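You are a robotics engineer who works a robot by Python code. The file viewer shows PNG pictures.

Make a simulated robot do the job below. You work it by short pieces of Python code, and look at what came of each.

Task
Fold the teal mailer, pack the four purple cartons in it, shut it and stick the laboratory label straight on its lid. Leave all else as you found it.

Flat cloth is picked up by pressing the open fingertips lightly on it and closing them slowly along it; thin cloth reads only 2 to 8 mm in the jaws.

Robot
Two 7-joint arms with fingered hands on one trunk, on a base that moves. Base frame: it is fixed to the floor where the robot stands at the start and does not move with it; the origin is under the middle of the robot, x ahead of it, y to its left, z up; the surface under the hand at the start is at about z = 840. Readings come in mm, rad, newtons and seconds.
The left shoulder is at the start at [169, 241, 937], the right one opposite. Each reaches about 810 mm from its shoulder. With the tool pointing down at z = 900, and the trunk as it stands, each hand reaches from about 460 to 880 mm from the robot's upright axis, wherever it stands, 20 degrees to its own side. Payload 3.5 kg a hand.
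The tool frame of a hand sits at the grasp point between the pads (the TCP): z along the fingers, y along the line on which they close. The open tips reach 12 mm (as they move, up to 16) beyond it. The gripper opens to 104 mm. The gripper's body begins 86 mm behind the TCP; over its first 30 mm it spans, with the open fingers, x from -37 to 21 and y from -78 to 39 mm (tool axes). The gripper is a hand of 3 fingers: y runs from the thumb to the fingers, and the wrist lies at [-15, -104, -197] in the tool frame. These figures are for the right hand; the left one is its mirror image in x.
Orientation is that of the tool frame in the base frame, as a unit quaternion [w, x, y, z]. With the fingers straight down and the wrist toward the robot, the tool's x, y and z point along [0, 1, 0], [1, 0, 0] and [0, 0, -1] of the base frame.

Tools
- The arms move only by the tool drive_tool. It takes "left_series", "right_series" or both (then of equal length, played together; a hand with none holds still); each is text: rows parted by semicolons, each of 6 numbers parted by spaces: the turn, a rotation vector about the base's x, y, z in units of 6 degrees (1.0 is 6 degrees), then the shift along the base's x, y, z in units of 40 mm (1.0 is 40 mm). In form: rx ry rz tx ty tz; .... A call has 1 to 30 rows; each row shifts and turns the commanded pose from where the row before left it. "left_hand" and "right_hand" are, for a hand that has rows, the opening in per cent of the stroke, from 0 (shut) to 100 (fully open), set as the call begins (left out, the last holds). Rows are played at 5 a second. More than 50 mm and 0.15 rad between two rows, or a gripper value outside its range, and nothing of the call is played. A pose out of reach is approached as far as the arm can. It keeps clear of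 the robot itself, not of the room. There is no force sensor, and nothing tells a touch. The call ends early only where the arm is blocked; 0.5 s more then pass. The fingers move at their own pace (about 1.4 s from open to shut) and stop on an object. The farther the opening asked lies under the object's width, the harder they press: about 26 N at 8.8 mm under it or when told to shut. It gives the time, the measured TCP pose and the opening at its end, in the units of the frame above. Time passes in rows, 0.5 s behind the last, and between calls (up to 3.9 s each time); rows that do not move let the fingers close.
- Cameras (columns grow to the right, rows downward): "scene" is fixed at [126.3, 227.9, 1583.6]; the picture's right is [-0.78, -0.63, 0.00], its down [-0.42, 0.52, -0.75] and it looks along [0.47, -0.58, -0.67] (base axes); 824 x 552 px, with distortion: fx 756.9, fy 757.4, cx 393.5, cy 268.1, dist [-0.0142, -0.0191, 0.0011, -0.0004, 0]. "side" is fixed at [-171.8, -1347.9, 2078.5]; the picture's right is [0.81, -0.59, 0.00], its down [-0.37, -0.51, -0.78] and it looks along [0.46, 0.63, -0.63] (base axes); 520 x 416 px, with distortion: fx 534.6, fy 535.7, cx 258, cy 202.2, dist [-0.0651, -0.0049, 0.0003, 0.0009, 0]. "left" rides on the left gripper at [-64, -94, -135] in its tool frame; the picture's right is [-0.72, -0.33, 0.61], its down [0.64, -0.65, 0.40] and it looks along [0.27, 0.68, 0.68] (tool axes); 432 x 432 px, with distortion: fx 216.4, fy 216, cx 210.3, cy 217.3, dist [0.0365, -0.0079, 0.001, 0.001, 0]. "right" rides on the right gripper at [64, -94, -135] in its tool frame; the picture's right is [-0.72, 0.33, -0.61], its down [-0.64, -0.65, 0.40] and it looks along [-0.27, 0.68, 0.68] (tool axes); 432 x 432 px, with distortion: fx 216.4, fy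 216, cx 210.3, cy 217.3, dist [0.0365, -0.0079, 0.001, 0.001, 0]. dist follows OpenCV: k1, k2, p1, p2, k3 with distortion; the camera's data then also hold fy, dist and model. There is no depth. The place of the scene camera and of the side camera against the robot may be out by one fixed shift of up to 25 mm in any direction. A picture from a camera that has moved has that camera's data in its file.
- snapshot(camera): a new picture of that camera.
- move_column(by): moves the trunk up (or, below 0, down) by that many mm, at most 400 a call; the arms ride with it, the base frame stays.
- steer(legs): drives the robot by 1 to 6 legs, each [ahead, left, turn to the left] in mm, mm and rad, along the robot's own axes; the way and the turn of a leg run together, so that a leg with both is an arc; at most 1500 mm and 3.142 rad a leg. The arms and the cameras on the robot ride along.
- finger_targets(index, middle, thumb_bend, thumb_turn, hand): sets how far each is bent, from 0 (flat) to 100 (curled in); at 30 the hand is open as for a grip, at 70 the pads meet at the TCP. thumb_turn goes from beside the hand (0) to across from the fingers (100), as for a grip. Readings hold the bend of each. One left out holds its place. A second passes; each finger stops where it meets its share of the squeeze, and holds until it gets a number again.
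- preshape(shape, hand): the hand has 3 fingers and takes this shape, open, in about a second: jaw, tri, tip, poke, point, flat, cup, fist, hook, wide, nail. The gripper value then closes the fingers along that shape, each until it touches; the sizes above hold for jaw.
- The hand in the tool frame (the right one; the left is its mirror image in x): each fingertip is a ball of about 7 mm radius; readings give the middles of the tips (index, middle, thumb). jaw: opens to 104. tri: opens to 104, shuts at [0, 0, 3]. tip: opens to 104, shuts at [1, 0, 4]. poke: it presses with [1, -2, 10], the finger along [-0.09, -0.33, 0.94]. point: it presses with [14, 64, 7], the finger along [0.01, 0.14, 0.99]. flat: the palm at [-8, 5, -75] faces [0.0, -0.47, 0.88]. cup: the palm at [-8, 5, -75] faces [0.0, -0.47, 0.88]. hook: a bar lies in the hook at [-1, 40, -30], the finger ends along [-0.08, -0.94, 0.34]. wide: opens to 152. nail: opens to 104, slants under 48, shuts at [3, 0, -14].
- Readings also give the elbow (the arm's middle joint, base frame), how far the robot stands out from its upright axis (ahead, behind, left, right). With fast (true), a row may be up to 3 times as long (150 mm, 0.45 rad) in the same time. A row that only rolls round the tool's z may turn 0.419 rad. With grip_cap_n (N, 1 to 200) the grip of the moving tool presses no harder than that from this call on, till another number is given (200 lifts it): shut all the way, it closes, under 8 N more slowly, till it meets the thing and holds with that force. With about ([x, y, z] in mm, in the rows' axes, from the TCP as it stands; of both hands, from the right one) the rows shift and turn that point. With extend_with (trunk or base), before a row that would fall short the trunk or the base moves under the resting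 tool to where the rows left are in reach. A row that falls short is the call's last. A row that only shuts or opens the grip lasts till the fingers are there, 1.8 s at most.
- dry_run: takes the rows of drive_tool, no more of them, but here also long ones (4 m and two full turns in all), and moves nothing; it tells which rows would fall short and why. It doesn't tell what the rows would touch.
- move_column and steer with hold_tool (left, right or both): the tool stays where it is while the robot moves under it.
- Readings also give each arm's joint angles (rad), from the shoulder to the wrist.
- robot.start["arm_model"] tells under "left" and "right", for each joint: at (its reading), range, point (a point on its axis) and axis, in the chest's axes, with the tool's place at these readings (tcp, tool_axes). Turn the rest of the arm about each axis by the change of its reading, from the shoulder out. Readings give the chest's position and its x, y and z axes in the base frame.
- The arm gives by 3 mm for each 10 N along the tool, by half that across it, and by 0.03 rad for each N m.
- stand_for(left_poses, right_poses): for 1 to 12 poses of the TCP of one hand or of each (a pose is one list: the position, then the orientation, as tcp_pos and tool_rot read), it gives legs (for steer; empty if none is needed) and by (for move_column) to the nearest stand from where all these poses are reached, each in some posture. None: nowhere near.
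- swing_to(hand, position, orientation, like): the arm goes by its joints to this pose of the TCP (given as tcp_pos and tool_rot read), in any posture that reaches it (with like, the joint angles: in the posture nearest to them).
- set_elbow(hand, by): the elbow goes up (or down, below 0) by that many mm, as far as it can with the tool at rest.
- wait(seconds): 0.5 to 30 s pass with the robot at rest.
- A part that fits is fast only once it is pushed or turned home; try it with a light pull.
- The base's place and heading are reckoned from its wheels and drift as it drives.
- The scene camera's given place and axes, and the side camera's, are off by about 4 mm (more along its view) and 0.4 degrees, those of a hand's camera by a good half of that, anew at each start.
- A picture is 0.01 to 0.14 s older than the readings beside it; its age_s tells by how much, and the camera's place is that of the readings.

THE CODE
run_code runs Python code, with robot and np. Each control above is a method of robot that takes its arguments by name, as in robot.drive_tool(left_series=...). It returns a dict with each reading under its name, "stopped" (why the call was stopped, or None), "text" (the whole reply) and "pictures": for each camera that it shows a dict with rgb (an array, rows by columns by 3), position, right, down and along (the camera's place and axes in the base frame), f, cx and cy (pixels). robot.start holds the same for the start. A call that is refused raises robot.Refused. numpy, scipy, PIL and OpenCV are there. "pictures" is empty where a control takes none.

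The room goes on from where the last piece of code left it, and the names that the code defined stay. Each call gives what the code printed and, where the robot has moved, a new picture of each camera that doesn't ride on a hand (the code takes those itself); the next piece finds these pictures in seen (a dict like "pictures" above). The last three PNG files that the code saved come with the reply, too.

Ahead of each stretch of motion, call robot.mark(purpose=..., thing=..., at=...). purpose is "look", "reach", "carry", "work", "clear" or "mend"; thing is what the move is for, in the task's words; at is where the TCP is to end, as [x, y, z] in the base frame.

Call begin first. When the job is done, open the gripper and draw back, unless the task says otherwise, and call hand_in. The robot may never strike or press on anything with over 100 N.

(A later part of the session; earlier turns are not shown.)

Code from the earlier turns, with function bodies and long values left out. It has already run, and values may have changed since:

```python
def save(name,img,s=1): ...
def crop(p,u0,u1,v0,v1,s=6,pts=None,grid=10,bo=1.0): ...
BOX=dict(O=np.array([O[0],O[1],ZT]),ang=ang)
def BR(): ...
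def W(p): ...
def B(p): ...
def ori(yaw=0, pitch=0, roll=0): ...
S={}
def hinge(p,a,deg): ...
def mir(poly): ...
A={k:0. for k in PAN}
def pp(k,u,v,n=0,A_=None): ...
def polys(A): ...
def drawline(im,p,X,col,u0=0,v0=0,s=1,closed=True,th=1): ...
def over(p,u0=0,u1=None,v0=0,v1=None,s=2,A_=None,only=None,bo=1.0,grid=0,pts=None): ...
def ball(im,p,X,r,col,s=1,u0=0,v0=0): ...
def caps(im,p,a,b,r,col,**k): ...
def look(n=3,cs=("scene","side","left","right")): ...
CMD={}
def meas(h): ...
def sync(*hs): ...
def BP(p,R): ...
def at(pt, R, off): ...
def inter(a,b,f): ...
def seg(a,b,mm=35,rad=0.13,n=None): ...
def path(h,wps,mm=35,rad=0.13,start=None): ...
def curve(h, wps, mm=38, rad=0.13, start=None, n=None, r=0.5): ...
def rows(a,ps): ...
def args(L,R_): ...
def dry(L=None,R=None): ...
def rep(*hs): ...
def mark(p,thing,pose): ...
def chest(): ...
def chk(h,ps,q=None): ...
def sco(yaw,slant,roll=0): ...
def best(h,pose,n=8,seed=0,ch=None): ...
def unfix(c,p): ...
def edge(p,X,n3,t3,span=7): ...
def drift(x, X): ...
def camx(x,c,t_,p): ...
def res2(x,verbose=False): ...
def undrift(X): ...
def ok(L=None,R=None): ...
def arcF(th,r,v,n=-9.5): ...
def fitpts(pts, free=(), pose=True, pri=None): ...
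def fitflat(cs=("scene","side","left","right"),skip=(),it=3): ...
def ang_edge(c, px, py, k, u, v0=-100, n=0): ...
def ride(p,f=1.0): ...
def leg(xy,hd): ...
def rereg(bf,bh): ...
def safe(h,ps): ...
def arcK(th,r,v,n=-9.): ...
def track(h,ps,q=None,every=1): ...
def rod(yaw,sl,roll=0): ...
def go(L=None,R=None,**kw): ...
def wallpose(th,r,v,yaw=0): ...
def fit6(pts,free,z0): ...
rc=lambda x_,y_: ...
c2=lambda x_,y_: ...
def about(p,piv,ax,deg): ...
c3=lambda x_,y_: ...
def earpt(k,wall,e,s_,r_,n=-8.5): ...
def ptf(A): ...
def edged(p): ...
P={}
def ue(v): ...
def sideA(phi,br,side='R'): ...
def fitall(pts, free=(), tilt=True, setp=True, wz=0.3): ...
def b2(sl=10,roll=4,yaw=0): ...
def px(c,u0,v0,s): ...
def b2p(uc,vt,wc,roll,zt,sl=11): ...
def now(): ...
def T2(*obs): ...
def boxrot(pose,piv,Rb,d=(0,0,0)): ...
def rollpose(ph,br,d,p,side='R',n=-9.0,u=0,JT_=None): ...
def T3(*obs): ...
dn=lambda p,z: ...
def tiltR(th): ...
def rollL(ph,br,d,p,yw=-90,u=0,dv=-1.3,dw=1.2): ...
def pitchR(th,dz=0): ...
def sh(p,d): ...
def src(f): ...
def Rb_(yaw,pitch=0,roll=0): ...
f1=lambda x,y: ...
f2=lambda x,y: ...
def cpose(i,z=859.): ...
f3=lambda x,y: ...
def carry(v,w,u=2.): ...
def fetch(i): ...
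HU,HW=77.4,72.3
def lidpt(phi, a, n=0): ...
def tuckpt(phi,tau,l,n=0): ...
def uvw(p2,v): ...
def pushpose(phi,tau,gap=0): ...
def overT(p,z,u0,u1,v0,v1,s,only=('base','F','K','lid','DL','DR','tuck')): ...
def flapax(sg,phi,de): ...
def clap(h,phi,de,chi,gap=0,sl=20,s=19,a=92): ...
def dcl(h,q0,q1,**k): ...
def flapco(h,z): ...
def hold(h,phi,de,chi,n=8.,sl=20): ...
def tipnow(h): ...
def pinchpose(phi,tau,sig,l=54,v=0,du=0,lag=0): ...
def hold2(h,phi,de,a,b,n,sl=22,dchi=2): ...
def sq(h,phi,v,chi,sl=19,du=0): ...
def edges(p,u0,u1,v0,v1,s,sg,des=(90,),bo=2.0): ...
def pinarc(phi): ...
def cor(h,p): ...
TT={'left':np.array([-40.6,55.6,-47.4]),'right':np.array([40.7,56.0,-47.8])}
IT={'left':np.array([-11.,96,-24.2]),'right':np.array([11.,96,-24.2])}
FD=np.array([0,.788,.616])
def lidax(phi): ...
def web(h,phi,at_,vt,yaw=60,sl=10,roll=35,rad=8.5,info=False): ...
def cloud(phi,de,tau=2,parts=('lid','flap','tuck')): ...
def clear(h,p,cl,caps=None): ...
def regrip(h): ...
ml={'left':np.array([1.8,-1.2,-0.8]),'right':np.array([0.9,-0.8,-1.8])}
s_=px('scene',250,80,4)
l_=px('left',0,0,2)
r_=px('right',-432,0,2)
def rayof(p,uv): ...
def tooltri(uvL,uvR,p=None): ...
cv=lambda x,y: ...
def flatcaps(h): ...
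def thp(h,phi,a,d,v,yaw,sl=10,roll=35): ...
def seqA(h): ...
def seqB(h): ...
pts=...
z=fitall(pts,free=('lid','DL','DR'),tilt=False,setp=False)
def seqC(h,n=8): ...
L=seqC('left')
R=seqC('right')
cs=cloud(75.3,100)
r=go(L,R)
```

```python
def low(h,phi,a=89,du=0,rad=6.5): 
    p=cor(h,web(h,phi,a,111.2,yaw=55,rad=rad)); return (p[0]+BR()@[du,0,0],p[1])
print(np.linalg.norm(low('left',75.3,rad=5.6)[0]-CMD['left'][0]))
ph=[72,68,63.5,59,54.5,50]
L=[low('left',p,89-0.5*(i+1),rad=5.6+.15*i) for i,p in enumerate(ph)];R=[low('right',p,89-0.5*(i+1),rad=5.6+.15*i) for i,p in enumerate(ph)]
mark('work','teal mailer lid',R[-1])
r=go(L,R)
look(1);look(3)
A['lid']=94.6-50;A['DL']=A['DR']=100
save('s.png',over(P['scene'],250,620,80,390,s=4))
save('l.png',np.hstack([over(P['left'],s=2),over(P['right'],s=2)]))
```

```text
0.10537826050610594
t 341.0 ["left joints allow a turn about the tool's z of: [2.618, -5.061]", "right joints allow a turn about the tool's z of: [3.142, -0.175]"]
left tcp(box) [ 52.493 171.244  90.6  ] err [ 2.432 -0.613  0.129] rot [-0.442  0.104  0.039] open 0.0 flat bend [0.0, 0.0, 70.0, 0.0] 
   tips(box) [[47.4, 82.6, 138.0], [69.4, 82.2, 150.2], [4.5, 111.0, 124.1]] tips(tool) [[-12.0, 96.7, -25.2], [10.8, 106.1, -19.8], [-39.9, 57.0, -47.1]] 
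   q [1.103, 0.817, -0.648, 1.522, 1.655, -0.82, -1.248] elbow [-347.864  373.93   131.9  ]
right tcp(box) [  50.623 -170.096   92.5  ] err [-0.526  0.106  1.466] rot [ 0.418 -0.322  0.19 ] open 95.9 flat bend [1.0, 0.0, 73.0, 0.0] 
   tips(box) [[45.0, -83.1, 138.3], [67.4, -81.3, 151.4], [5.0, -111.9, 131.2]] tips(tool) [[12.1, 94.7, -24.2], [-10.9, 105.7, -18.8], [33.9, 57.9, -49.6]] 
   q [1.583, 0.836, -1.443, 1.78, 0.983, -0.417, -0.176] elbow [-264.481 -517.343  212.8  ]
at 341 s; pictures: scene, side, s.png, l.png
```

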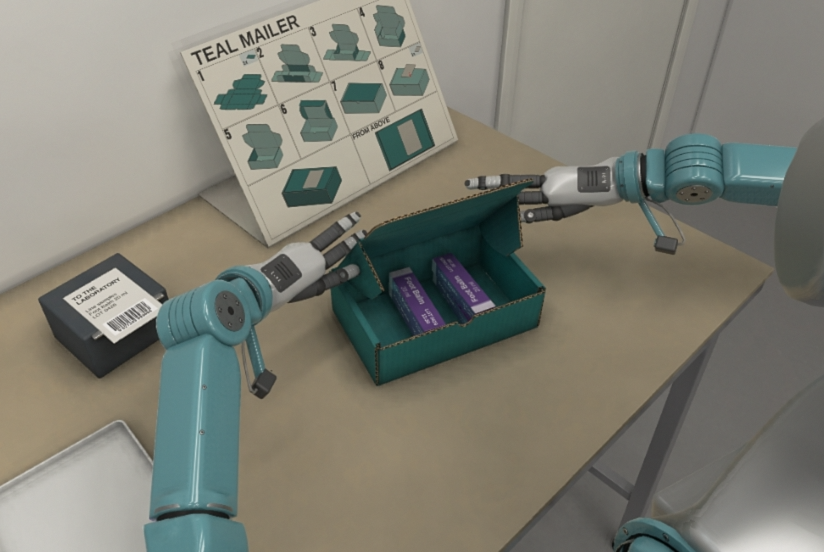

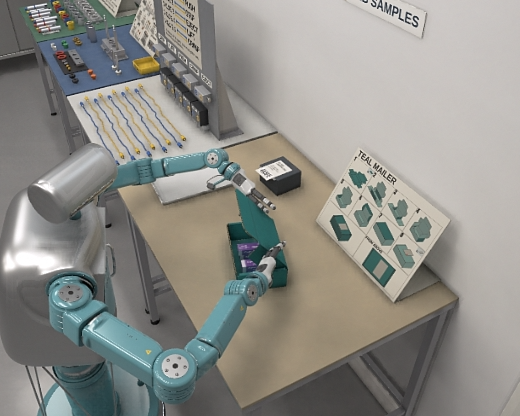

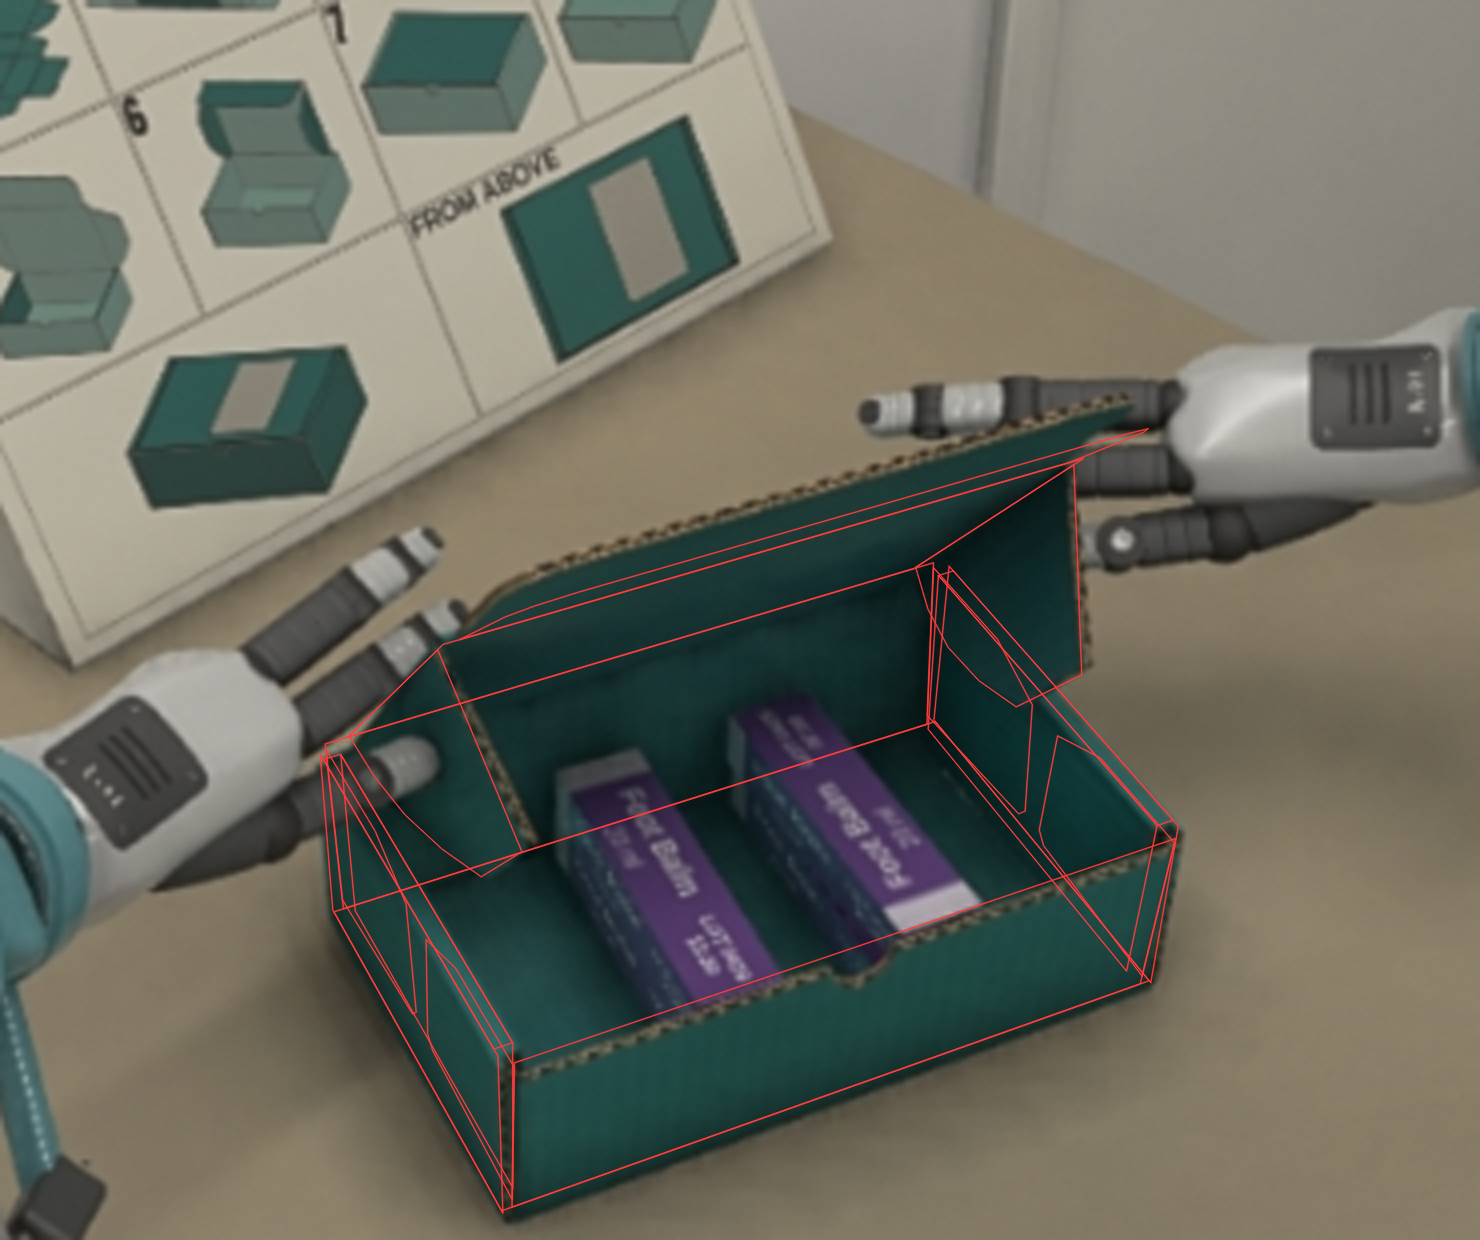

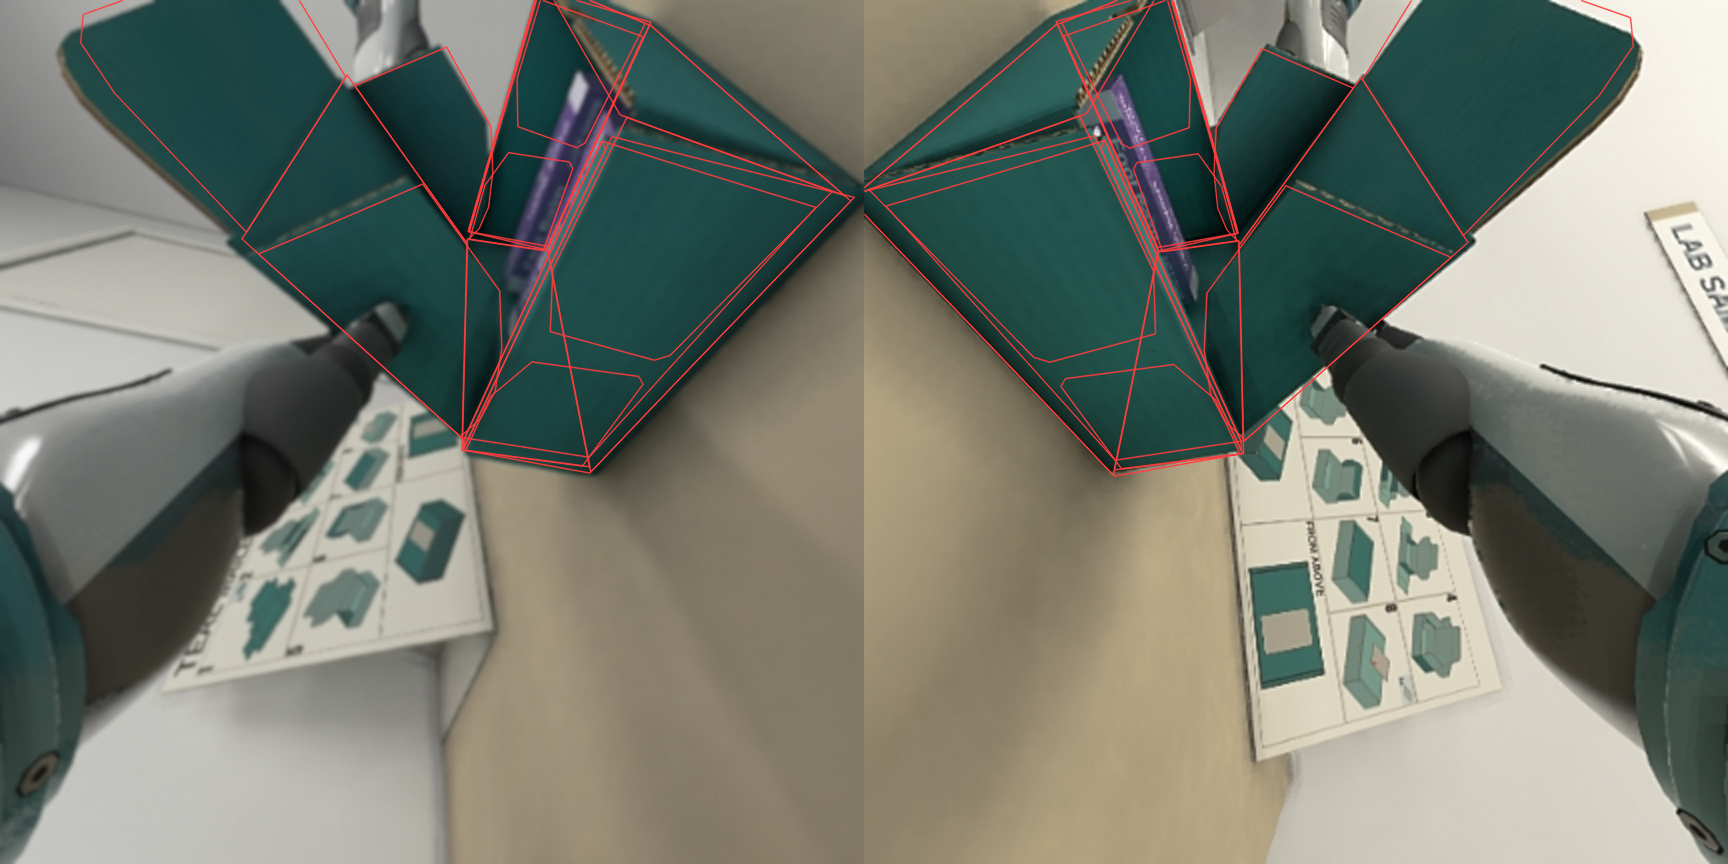

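```python
ph=[45.5,41,36.5,32,28,25,23,22]; dus=[0,0,-2,-6,-12,-18,-24,-28]; aa=[86,86,86,86,86,87,88,89]
L=[low('left',p,a,du,rad=6.6) for p,a,du in zip(ph,aa,dus)];R=[low('right',p,a,du,rad=6.6) for p,a,du in zip(ph,aa,dus)]
for p in L: print(B(p[0]+p[1]@TT['left']).round(),B(p[0]+p[1]@IT['left']).round())
track('left',L,every=7);track('right',R,every=7)
mark('work','teal mailer lid',R[-1])
r=go(L,R)
look(1);look(3)
O_prev=BOX['O'].copy(); BOX['O']=W([-28,0,0])
A['lid']=94.6-23
save('s.png',over(P['scene'],270,640,150,430,s=4))
save('l.png',np.hstack([over(P['left'],s=2),over(P['right'],s=2)]))
```

```text
[ -2. 112. 117.] [ 43.  84. 131.]
[ -5. 112. 111.] [ 40.  84. 125.]
[-10. 112. 105.] [ 35.  84. 119.]
[-15. 112.  99.] [ 30.  84. 113.]
[-23. 112.  94.] [ 22.  84. 108.]
[-30. 112.  91.] [ 15.  84. 105.]
[-37. 112.  89.] [  8.  84. 103.]
[-42. 112.  88.] [  3.  84. 102.]
0 0 0.00 mg0.97 [ 1.07  0.82 -0.63  1.55  1.63 -0.82 -1.24] el [-354.  373.  130.] wr [-93. 301. 202.]
7 0 0.00 mg0.80 [ 0.84  0.85 -0.47  1.72  1.56 -0.81 -1.21] el [-392.  380.  102.] wr [-133.  301.  173.]
0 0 0.00 mg0.72 [ 1.53  0.83 -1.4   1.79  0.95 -0.44 -0.18] el [-267. -518.  205.] wr [ -92. -300.  203.]
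7 0 0.00 mg0.56 [ 1.27  0.87 -1.19  1.95  0.77 -0.53 -0.14] el [-292. -528.  159.] wr [-132. -300.  174.]
t 343.2 ["left joints allow a turn about the tool's z of: [3.84, -0.349]", "right joints allow a turn about the tool's z of: [2.618, -4.189]"]
left tcp(box) [  7.418 170.474  55.8  ] err [ 0.817 -1.382  0.369] rot [-0.579 -0.023  0.243] open 0.0 flat bend [0.0, 0.0, 32.0, 0.0] 
   tips(box) [[2.6, 81.4, 104.4], [24.6, 81.7, 115.7], [-42.2, 110.9, 87.2]] tips(tool) [[-11.6, 97.6, -25.7], [10.8, 106.1, -19.8], [-42.0, 55.1, -46.8]] 
   q [0.929, 0.934, -0.641, 1.705, 1.662, -0.691, -1.227] elbow [-391.591  394.504  126.6  ]
right tcp(box) [   8.681 -171.064   56.2  ] err [ 0.838 -0.862 -0.07 ] rot [ 0.2   -0.064  0.066] open 95.9 flat bend [0.0, 0.0, 72.0, 0.0] 
   tips(box) [[2.3, -81.5, 104.4], [25.9, -82.0, 114.7], [-35.8, -110.7, 91.8]] tips(tool) [[12.3, 97.6, -26.6], [-10.9, 105.7, -18.8], [35.8, 58.7, -46.5]] 
   q [1.384, 0.894, -1.34, 1.948, 0.702, -0.473, -0.005] elbow [-282.611 -531.757  181.9  ]
at 343 s; pictures: scene, side, s.png, l.png
```

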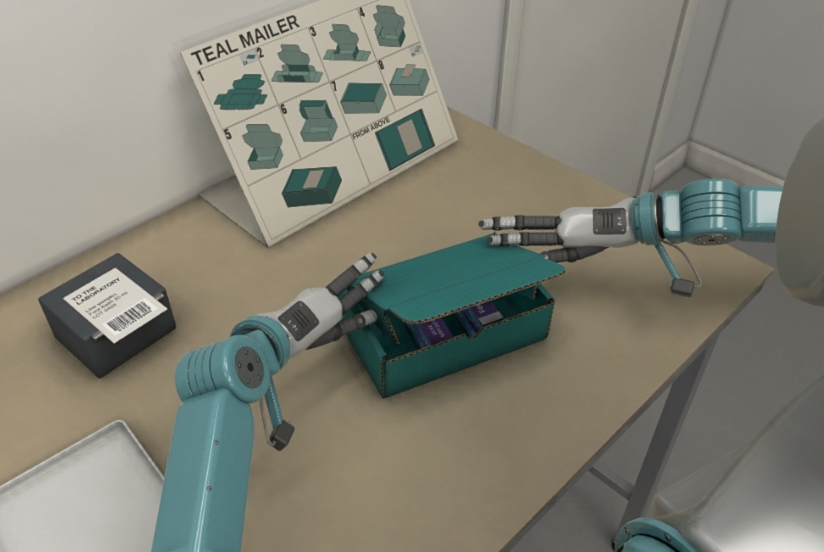

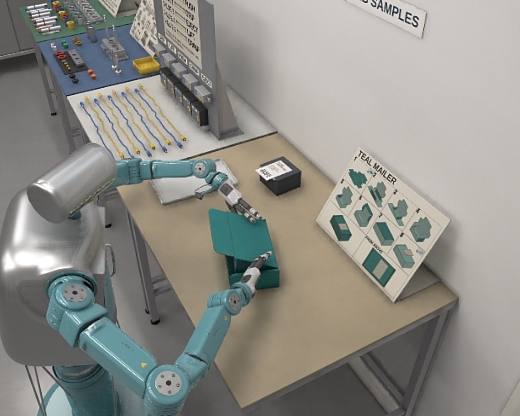

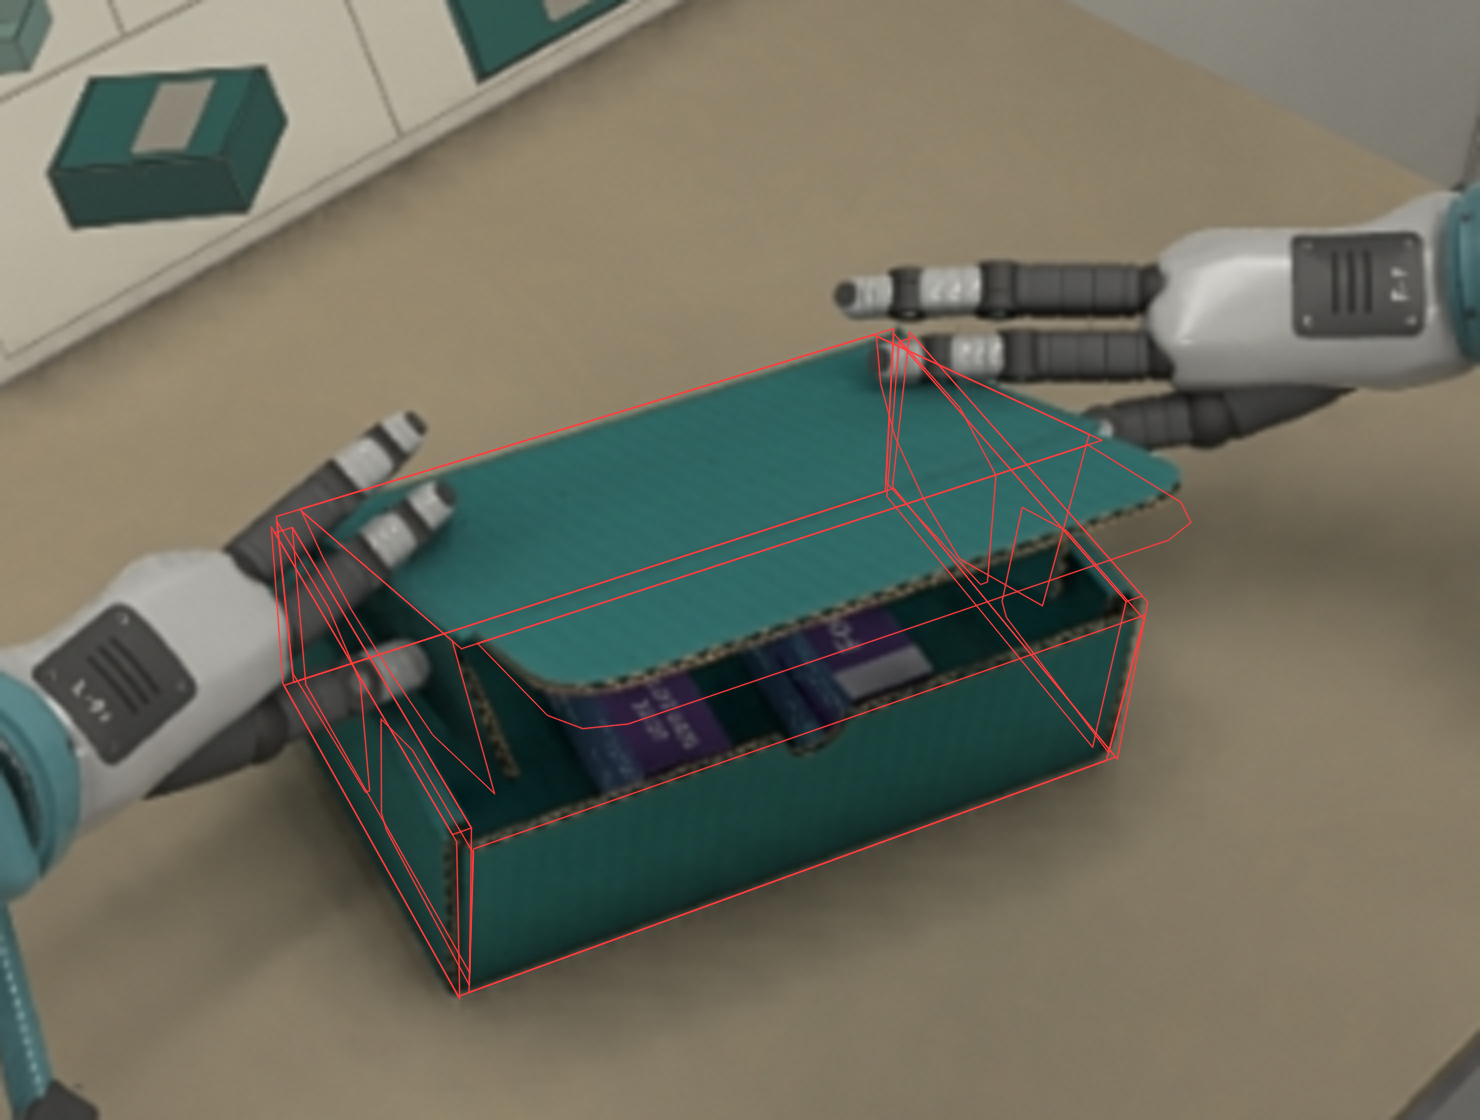

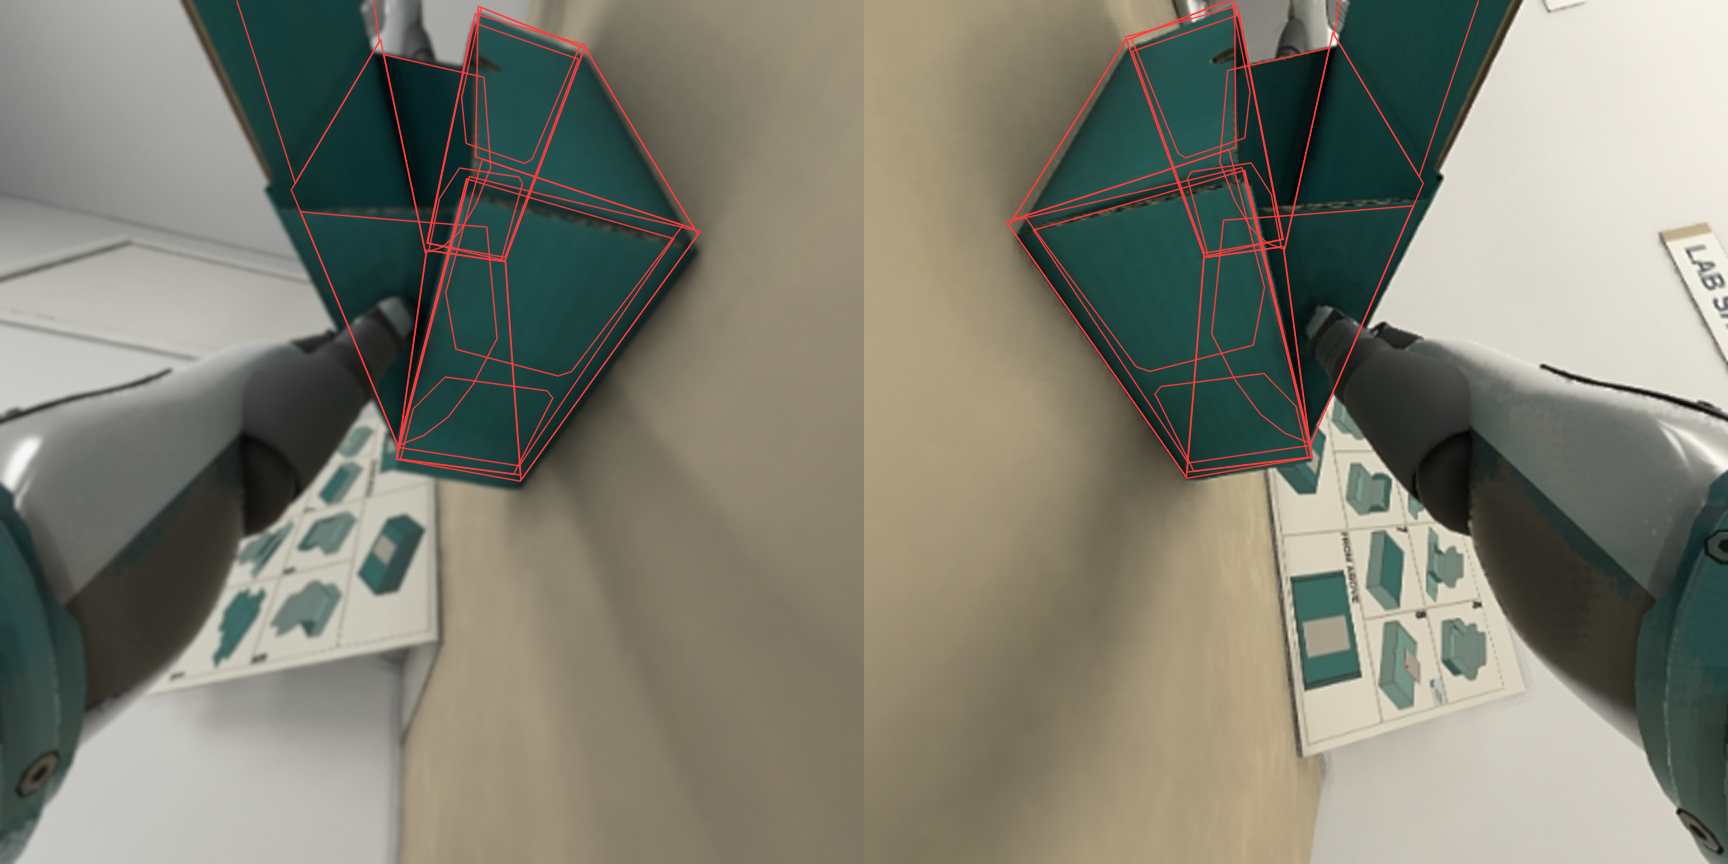

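```python
s_=px('scene',270,150,4)
pts=[s_('base',-72,117.5,0,457,997),s_('base',-72,-117.5,0,1112,762),s_('F',-143,114,0,462,852),s_('F',-143,-114,0,1141,615),
 s_('lid',284,106,0,463,638),s_('tuck',349,85,0,612,686),s_('tuck',344,-96,0,1176,490),
 l_('lid',284,106,0,268,189),l_('base',72,117.5,0,520,487),l_('base',-72,117.5,0,696,243),
 r_('lid',284,-106,0,1441,177),r_('base',72,-117.5,0,1187,480),r_('base',-72,-117.5,0,1013,228)]
z=fitall(pts,free=('lid','tuck'),tilt=False)
print('phi',180-A['K']-A['lid'])
save('s.png',over(P['scene'],270,640,150,430,s=4))
for h in('left','right'): print(h,'tips',B(meas(h)[0]+meas(h)[1]@IT[h]).round(),B(meas(h)[0]+meas(h)[1]@TT[h]).round())
def flatR(h,f,p):
    f=np.array(f,float);f/=np.linalg.norm(f);p=np.array(p,float);p-=f*(f@p);p/=np.linalg.norm(p)
    Pm=np.array([0,-.616,.788]);Pm/=np.linalg.norm(Pm);F=FD/np.linalg.norm(FD)
    return np.column_stack([f,p,np.cross(f,p)])@np.column_stack([F,Pm,np.cross(F,Pm)]).T
def blocker(h,plane=71,obl=40,gap=0,s=12,v=-17):
    sg=1 if h=='left' else -1; b=np.radians(plane);o=np.radians(obl)
    dn=np.array([np.cos(b),0,-np.sin(b)]); nb=np.array([np.sin(b),0,np.cos(b)])
    f=dn*np.sin(o)+np.array([0,-sg,0])*np.cos(o)
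    return at(np.array([HU,sg*v,HW])+nb*(9.5+gap)+f*s,flatR(h,f,-nb),IT[h])
def vpose(phi,tau,pitch,l=63,n=0,v=0,yaw=0):
    R=ori(yaw,90-pitch)
    return at(uvw(tuckpt(phi,tau,l,n),v),R,[0,0,3.5])
for hb,hp in (('right','left'),('left','right')):
    print('blocker',hb); p=blocker(hb)
    track(hb,path(hb,[p],mm=80,rad=.3),every=10)
    print('pusher',hp)
    ps=path(hp,[vpose(42,0,40,l=110)],mm=80,rad=.3)
    q=track(hp,ps,every=10)
    track(hp,[vpose(42,0,40),vpose(40,50,38),vpose(36,100,38,l=65,n=8),vpose(24,97,60,l=55,n=15)],q=q)
```

```text
d [0.6 1.8 0. ] yaw/pitch/roll [-0. -0. -0.] {'lid': 68.9, 'tuck': 4.4}
res [('sclid', [-3.3, -2.7]), ('lelid', [1.5, 4.5]), ('lebase', [0.2, -2.0]), ('lebase', [1.0, -1.9]), ('rilid', [-0.7, 4.8]), ('ribase', [-0.2, -2.7]), ('ribase', [-0.7, -2.2])]
{'O': array([ 501.617, -355.389,  840.   ]), 'ang': np.float64(-0.4721273264756656)}
phi 25.72188998100441
left tips [ 31.  81. 103.] [-14. 109.  89.]
right tips [ 32. -85. 103.] [ -13. -113.   89.]
blocker right
0 0 0.00 mg0.65 [ 1.48  0.79 -1.34  1.87  0.97 -0.63  0.05] el [-236. -511.  191.] wr [ -84. -276.  202.]
5 0 0.00 mg0.62 [ 1.5   0.22 -1.1   0.97  1.78 -1.23  0.36] el [-176. -353.  183.] wr [  52. -193.  214.]
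pusher left
0 0 0.00 mg0.42 [ 0.83  1.01 -0.61  2.09  0.97 -0.55 -0.29] el [-389.  404.  127.] wr [-171.  242.  195.]
3 21 0.07 mg0.00 [ 0.91 -0.04 -0.79  2.51 -0.56 -1.86  0.38] el [-288.  130.   37.] wr [-313.    5.  286.]
0 0 0.00 mg0.03 [ 0.78  0.02 -0.74  2.49 -0.53 -1.63  0.44] el [-317.  148.   12.] wr [-295.   15.  258.]
1 1 0.00 mg0.00 [ 0.54  0.14 -0.84  2.51 -0.7  -1.41  0.57] el [-386.  177.  -24.] wr [-315.   15.  193.]
2 0 0.00 mg0.13 [ 0.44  0.22 -0.83  2.39 -0.76 -1.21  0.74] el [-415.  200.  -31.] wr [-295.   15.  142.]
3 0 0.00 mg0.12 [ 0.56  0.03 -0.69  2.39 -0.43 -1.64  0.46] el [-374.  150.  -20.] wr [-273.   15.  203.]
blocker left
0 0 0.00 mg0.84 [ 1.08  0.88 -0.74  1.68  1.55 -0.86 -0.83] el [-336.  381.  139.] wr [-85. 274. 201.]
5 0 0.00 mg0.51 [ 1.48  0.37 -0.95  0.87  1.82 -1.5   0.08] el [-219.  254.  183.] wr [ 52. 193. 214.]
pusher right
0 0 0.00 mg0.32 [ 1.15  0.73 -1.06  2.19  0.25 -0.91  0.42] el [-257. -499.  124.] wr [-170. -243.  196.]
3 0 0.00 mg0.03 [ 1.01 -0.37 -1.09  2.08 -0.89 -1.88  0.6 ] el [-274. -186.   75.] wr [-330.  -15.  289.]
0 0 0.00 mg0.10 [ 0.93 -0.3  -1.05  2.02 -0.87 -1.72  0.67] el [-281. -206.   53.] wr [-295.  -15.  258.]
1 0 0.00 mg0.18 [ 0.74 -0.22 -1.16  2.03 -1.03 -1.61  0.78] el [-323. -228.   12.] wr [-315.  -15.  193.]
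2 0 0.00 mg0.25 [ 0.66 -0.15 -1.15  1.94 -1.06 -1.48  0.92] el [-337. -250.   -4.] wr [-295.  -15.  142.]
3 0 0.00 mg0.10 [ 0.68 -0.3  -0.98  1.95 -0.77 -1.7   0.7 ] el [-336. -210.   12.] wr [-273.  -15.  203.]
at 343 s; pictures: s.png
```

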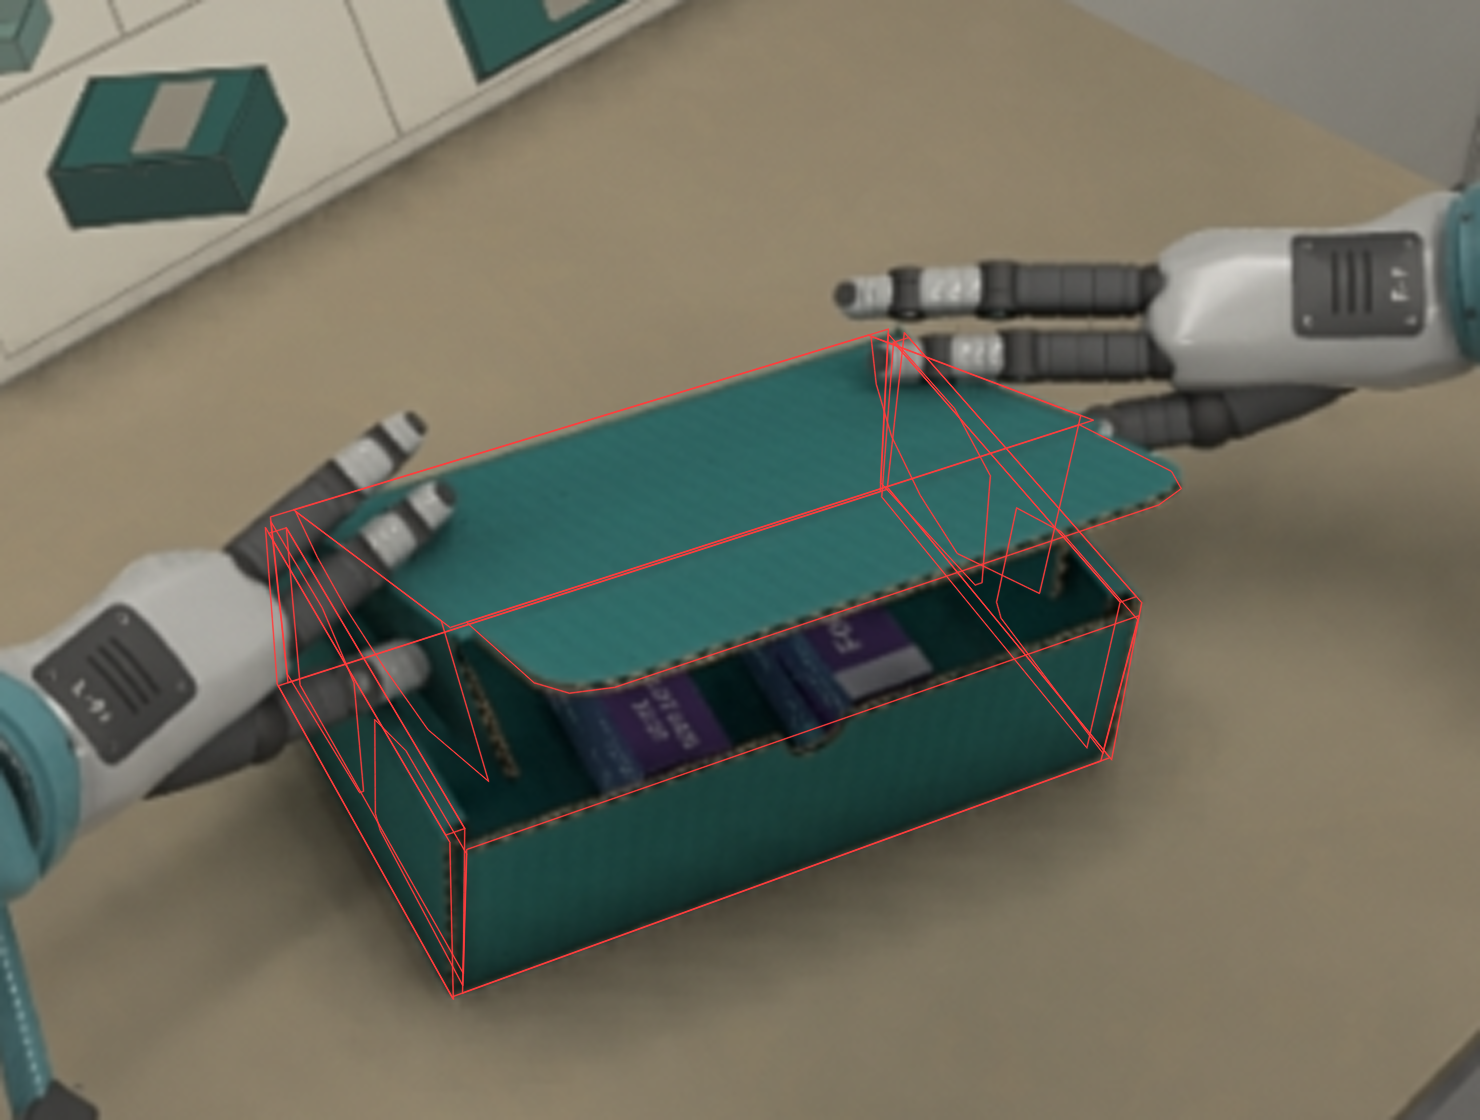

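```python
z=fitall(pts+[l_('K',143,114,0,397,459),r_('K',143,-114,0,1313,457)],free=('lid','tuck','K'),tilt=False,setp=False)
save('l.png',np.hstack([crop(P['left'],170,280,190,260,s=8,bo=1.8,grid=10),crop(P['right'],140,250,190,260,s=8,bo=1.8,grid=10)]))
def vR(h,pitch,sig):
    sg=1 if h=='left' else -1; p=np.radians(pitch); s=np.radians(sig)
    y=np.array([np.sin(p),0,np.cos(p)]); zz=np.array([np.cos(p),0,-np.sin(p)])*np.cos(s)+np.array([0,-sg,0])*np.sin(s)
    return np.column_stack([np.cross(y,zz),y,zz])
def vpose(phi,tau,pitch,l=63,n=0,v=0,sig=40,h='right',off=(0,0,3.5)):
    return at(uvw(tuckpt(phi,tau,l,n),v),vR(h,pitch,sig),off)
for sig in (30,40,50):
    print('sig',sig)
    ps=path('right',[vpose(42,0,40,l=100,sig=sig)],mm=80,rad=.3)
    q=track('right',ps,every=10)
    track('right',[vpose(42,0,40,sig=sig),vpose(40,50,38,sig=sig),vpose(36,100,40,l=65,n=8,sig=sig),vpose(24,97,62,l=55,n=15,sig=sig)],q=q)
```

```text
d [ 0.9 -0.2 -0. ] yaw/pitch/roll [-0.1 -0.  -0. ] {'lid': 66.0, 'tuck': 2.6, 'K': 88.3}
res [('scbase', [-1.6, -0.8]), ('scbase', [-0.9, -1.6]), ('sclid', [-2.2, -1.3]), ('sctuck', [2.6, -0.5]), ('lebase', [-0.2, -1.7]), ('ribase', [0.0, -2.1]), ('riK', [-1.2, -2.5])]
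sig 30
0 0 0.00 mg0.38 [ 1.18  0.8  -1.07  2.14  0.42 -0.7   0.39] el [-264. -516.  136.] wr [-150. -267.  193.]
3 0 0.00 mg0.16 [ 0.99  0.   -0.99  2.36 -0.39 -1.55  1.01] el [-250. -293.   51.] wr [-296. -113.  260.]
0 0 0.00 mg0.23 [ 0.95  0.07 -0.98  2.28 -0.39 -1.41  1.07] el [-256. -315.   42.] wr [-269. -113.  236.]
1 0 0.00 mg0.23 [ 0.78  0.15 -1.09  2.29 -0.6  -1.26  1.16] el [-298. -340.    8.] wr [-288. -113.  172.]
2 0 0.00 mg0.34 [ 0.71  0.2  -1.09  2.17 -0.65 -1.11  1.27] el [-316. -357.   -2.] wr [-267. -113.  127.]
3 0 0.00 mg0.31 [ 0.76  0.11 -0.96  2.2  -0.24 -1.42  1.16] el [-299. -328.    6.] wr [-252. -113.  179.]
sig 40
0 0 0.00 mg0.43 [ 1.23  0.84 -1.13  2.08  0.53 -0.6   0.3 ] el [-265. -525.  149.] wr [-135. -280.  189.]
4 0 0.00 mg0.12 [ 0.92  0.1  -0.92  2.39 -0.27 -1.33  1.08] el [-262. -324.   36.] wr [-279. -141.  246.]
0 0 0.00 mg0.21 [ 0.89  0.17 -0.91  2.3  -0.27 -1.18  1.14] el [-268. -345.   31.] wr [-252. -141.  221.]
1 0 0.00 mg0.21 [ 0.7   0.23 -1.    2.3  -0.5  -1.01  1.22] el [-315. -366.   -1.] wr [-270. -141.  158.]
2 0 0.00 mg0.34 [ 0.63  0.27 -0.98  2.17 -0.57 -0.85  1.32] el [-334. -378.   -9.] wr [-250. -141.  113.]
3 0 0.00 mg0.29 [ 0.73  0.22 -0.93  2.22 -0.15 -1.2   1.27] el [-308. -363.    3.] wr [-242. -141.  160.]
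sig 50
0 0 0.00 mg0.45 [ 1.25  0.86 -1.15  2.06  0.6  -0.54  0.27] el [-265. -528.  155.] wr [-130. -286.  189.]
4 0 0.00 mg0.13 [ 0.82  0.16 -0.81  2.39 -0.14 -1.07  1.1 ] el [-283. -346.   19.] wr [-259. -163.  229.]
0 0 0.00 mg0.23 [ 0.8   0.22 -0.81  2.29 -0.14 -0.92  1.14] el [-288. -363.   17.] wr [-231. -163.  204.]
1 0 0.00 mg0.24 [ 0.59  0.26 -0.85  2.27 -0.35 -0.72  1.18] el [-341. -378.  -13.] wr [-249. -163.  142.]
2 0 0.00 mg0.39 [ 0.52  0.27 -0.83  2.13 -0.41 -0.55  1.25] el [-361. -382.  -20.] wr [-229. -163.   96.]
3 0 0.00 mg0.31 [ 0.64  0.27 -0.85  2.2  -0.07 -0.94  1.3 ] el [-330. -382.   -6.] wr [-229. -163.  136.]
at 343 s; pictures: l.png
```

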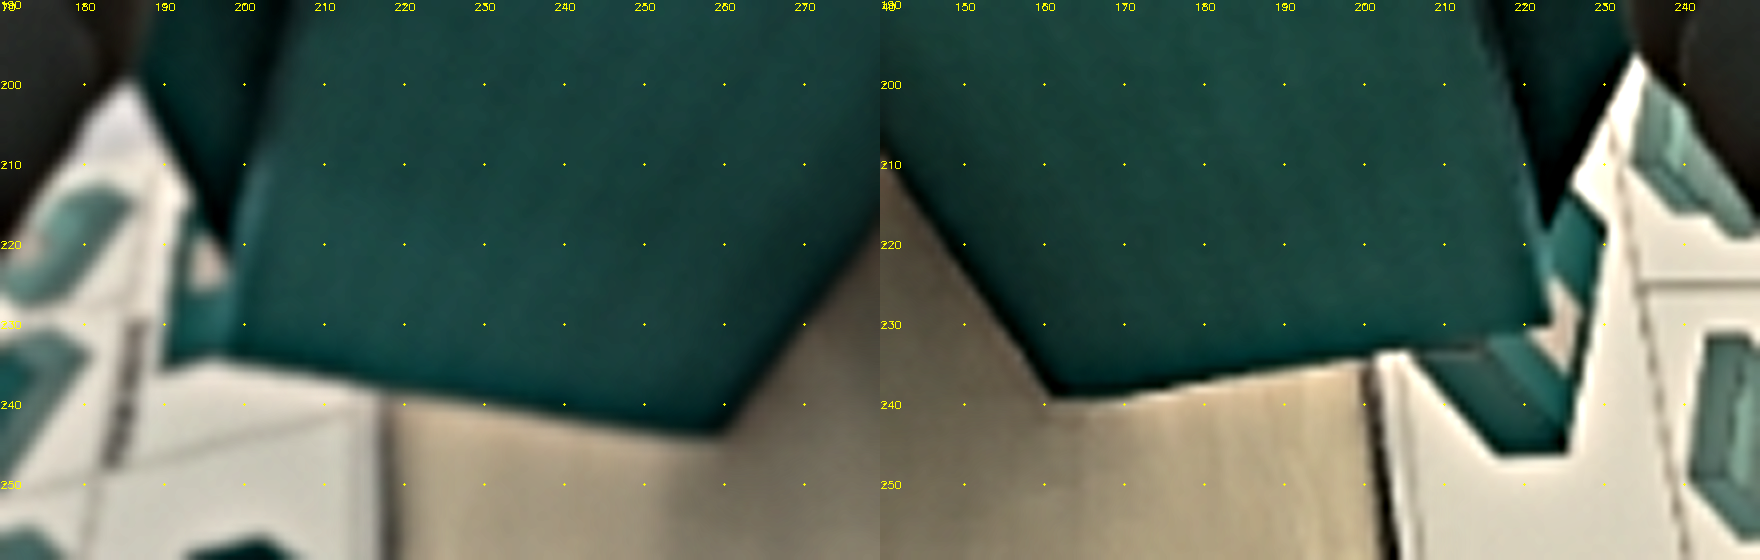

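```python
BOX['O']=W([0.9,0.3,0]); A['K']=88.3;A['lid']=66;A['tuck']=2.6
def tp(h,p,yaw,sl,roll):
    sg=1 if h=='left' else -1
    return cor(h,at([p[0],sg*p[1],p[2]],rod(-sg*yaw,sl,sg*roll),IT[h]))
def bsh(p,d): return (p[0]+BR()@np.array(d,float),p[1])
Lw=[bsh(CMD['left'],[0,10,2]),tp('left',(50,104,116),60,17,5),tp('left',(88,80,104),70,27,-45),cor('left',blocker('left',gap=9)),cor('left',blocker('left',gap=0.5))]
L=[Lw[0]]+curve('left',Lw[1:4],mm=36,rad=.135,start=Lw[0]); L+=[inter(Lw[3],Lw[4],.6),Lw[4]]
R=[bsh(CMD['right'],[0,-9,0])]
pr=tp('right',(18,90,88.5),60,15,18)
R+=[inter(R[0],pr,f) for f in (.25,.5,.75,.93,1)]
Rw=[tp('right',(30,94,112),60,15,18),tp('right',(40,104,140),58,13,16),tp('right',(10,170,190),48,6,10)]
k=len(L)-len(R); print(len(L),k)
up=[inter(pr,Rw[0],f) for f in (.3,.65,1)]+[inter(Rw[0],Rw[1],f) for f in (.45,1)]
R+=up+curve('right',Rw[2:],start=Rw[1],n=k-len(up))
HU0=HU
cs={p:cloud(p,90,parts=('lid','flap','tuck','box')) for p in (10,26,45)}
for i,(p,q) in enumerate(zip(L,R)):
    p=bsh(p,ml['left']);q=bsh(q,ml['right'])
    c=clear('left',p,cs[26]);c2=clear('left',p,cs[45]);d=clear('right',q,cs[10 if i in(3,4,5) else 26 if i<10 else 45])
    print(i,B(p[0]+p[1]@IT['left']).round(),B(p[0]+p[1]@TT['left']).round(),list(c.values()),list(c2.values())[2:],'|',B(q[0]+q[1]@IT['right']).round(),list(d.values())[:3])
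track('left',L,every=4);track('right',R,every=6)
print(ok(L,R))
```

```text
16 10
0 [ 31.  90. 103.] [-14. 119.  89.] ['flap -4', 'flap 16', 'flap 4', 'flap 46', 'box 122'] ['flap 4', 'flap 45', 'box 122'] | [ 31. -94. 101.] ['lid -5', 'flap 15', 'box 4']
1 [ 35.  94. 108.] [-12. 121.  98.] ['flap 3', 'lid 22', 'flap 6', 'flap 51', 'box 126'] ['flap 6', 'flap 49', 'box 126'] | [ 28. -93.  98.] ['flap -8', 'flap 11', 'box 4']
2 [ 40.  97. 112.] [ -8. 124. 107.] ['lid 10', 'flap 27', 'flap 9', 'flap 57', 'box 130'] ['flap 9', 'flap 53', 'box 130'] | [ 24. -92.  95.] ['flap -9', 'flap 6', 'box 4']
3 [ 46.  99. 115.] [ -3. 125. 115.] ['lid 15', 'lid 30', 'flap 10', 'flap 62', 'box 135'] ['flap 10', 'flap 56', 'box 135'] | [ 21. -91.  92.] ['lid 1', 'lid 13', 'box 4']
4 [ 52.  99. 116.] [  3. 125. 122.] ['lid 20', 'lid 31', 'lid 13', 'flap 66', 'tuck 137'] ['flap 10', 'flap 57', 'box 139'] | [ 19. -90.  89.] ['lid -2', 'lid 9', 'box 3']
5 [ 59.  98. 117.] [ 11. 122. 128.] ['lid 23', 'lid 32', 'flap 18', 'flap 68', 'tuck 134'] ['flap 7', 'flap 57', 'tuck 142'] | [ 18. -90.  88.] ['lid -3', 'lid 7', 'box 3']
6 [ 66.  95. 117.] [ 19. 119. 133.] ['lid 26', 'lid 32', 'flap 23', 'flap 68', 'tuck 131'] ['flap 4', 'flap 56', 'tuck 134'] | [ 22. -91.  96.] ['flap -9', 'lid 4', 'flap 5']
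7 [ 72.  92. 115.] [ 27. 115. 137.] ['lid 27', 'lid 30', 'flap 28', 'flap 68', 'tuck 130'] ['flap 4', 'flap 56', 'tuck 126'] | [ 26. -93. 104.] ['lid -3', 'lid 13', 'flap 6']
8 [ 78.  87. 112.] [ 35. 110. 139.] ['lid 27', 'lid 28', 'flap 33', 'flap 66', 'tuck 129'] ['flap 9', 'lid 53', 'tuck 118'] | [ 30. -94. 112.] ['lid 6', 'lid 22', 'flap 8']
9 [ 84.  78. 108.] [ 44. 100. 139.] ['lid 26', 'lid 25', 'lid 36', 'flap 60', 'lid 124'] ['lid 15', 'lid 47', 'tuck 108'] | [ 35. -98. 125.] ['flap 19', 'flap 35', 'flap 12']
10 [ 89.  64. 102.] [ 52.  86. 137.] ['lid 22', 'lid 22', 'lid 38', 'lid 50', 'lid 116'] ['lid 19', 'flap 37', 'tuck 94'] | [  40. -104.  140.] ['flap 11', 'flap 32', 'flap 15']
11 [93. 40. 93.] [ 61.  60. 133.] ['lid 16', 'lid 19', 'lid 38', 'flap 35', 'lid 102'] ['lid 22', 'lid 22', 'tuck 72'] | [  34. -117.  150.] ['flap 18', 'lid 38', 'flap 26']
12 [96.  7. 82.] [ 68.  25. 126.] ['lid 12', 'lid 15', 'lid 35', 'lid 28', 'lid 90'] ['lid 22', 'lid 16', 'tuck 48'] | [  28. -130.  160.] ['flap 27', 'flap 46', 'flap 37']
13 [ 97. -26.  71.] [ 74. -10. 118.] ['lid 9', 'lid 12', 'lid 31', 'lid 24', 'lid 91'] ['lid 21', 'lid 15', 'tuck 43'] | [  22. -143.  170.] ['flap 39', 'flap 56', 'lid 49']
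14 [ 93. -26.  69.] [ 69. -10. 117.] ['lid 4', 'lid 7', 'lid 27', 'lid 21', 'lid 87'] ['lid 17', 'lid 10', 'tuck 39'] | [  16. -156.  180.] ['flap 51', 'flap 68', 'lid 61']
15 [ 89. -26.  68.] [ 66. -10. 116.] ['lid 1', 'lid 3', 'lid 25', 'lid 18', 'lid 85'] ['lid 14', 'lid 7', 'tuck 36'] | [  10. -170.  190.] ['flap 64', 'flap 80', 'lid 75']
0 0 0.00 mg0.82 [ 0.91  0.94 -0.6   1.69  1.68 -0.73 -1.26] el [-369.  392.  124.] wr [-107.  309.  175.]
4 0 0.00 mg0.86 [ 1.12  0.81 -0.61  1.42  1.73 -1.15 -0.89] el [-321.  368.  138.] wr [-54. 326. 212.]
8 0 0.00 mg0.58 [ 1.33  0.65 -0.72  1.08  1.79 -1.43 -0.54] el [-271.  332.  165.] wr [  3. 319. 223.]
12 0 0.00 mg0.48 [ 1.48  0.42 -0.89  0.85  1.82 -1.52 -0.08] el [-226.  269.  185.] wr [ 50. 232. 219.]
15 0 0.00 mg0.50 [ 1.48  0.37 -0.95  0.88  1.82 -1.5   0.08] el [-221.  255.  183.] wr [ 51. 194. 215.]
0 0 0.00 mg0.57 [ 1.38  0.91 -1.33  1.95  0.75 -0.46 -0.05] el [-266. -540.  180.] wr [-105. -311.  174.]
6 0 0.00 mg0.64 [ 1.38  0.89 -1.27  1.88  1.25 -0.56 -0.28] el [-262. -535.  180.] wr [ -86. -317.  185.]
12 0 0.00 mg0.53 [ 1.32  1.   -1.08  1.98  1.24 -0.61 -0.12] el [-287. -559.  185.] wr [-105. -350.  227.]
15 0 0.00 mg0.36 [ 1.22  1.16 -0.97  2.16  1.1  -0.56  0.15] el [-328. -589.  194.] wr [-148. -379.  237.]
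True
at 343 s; pictures: scene, side
```

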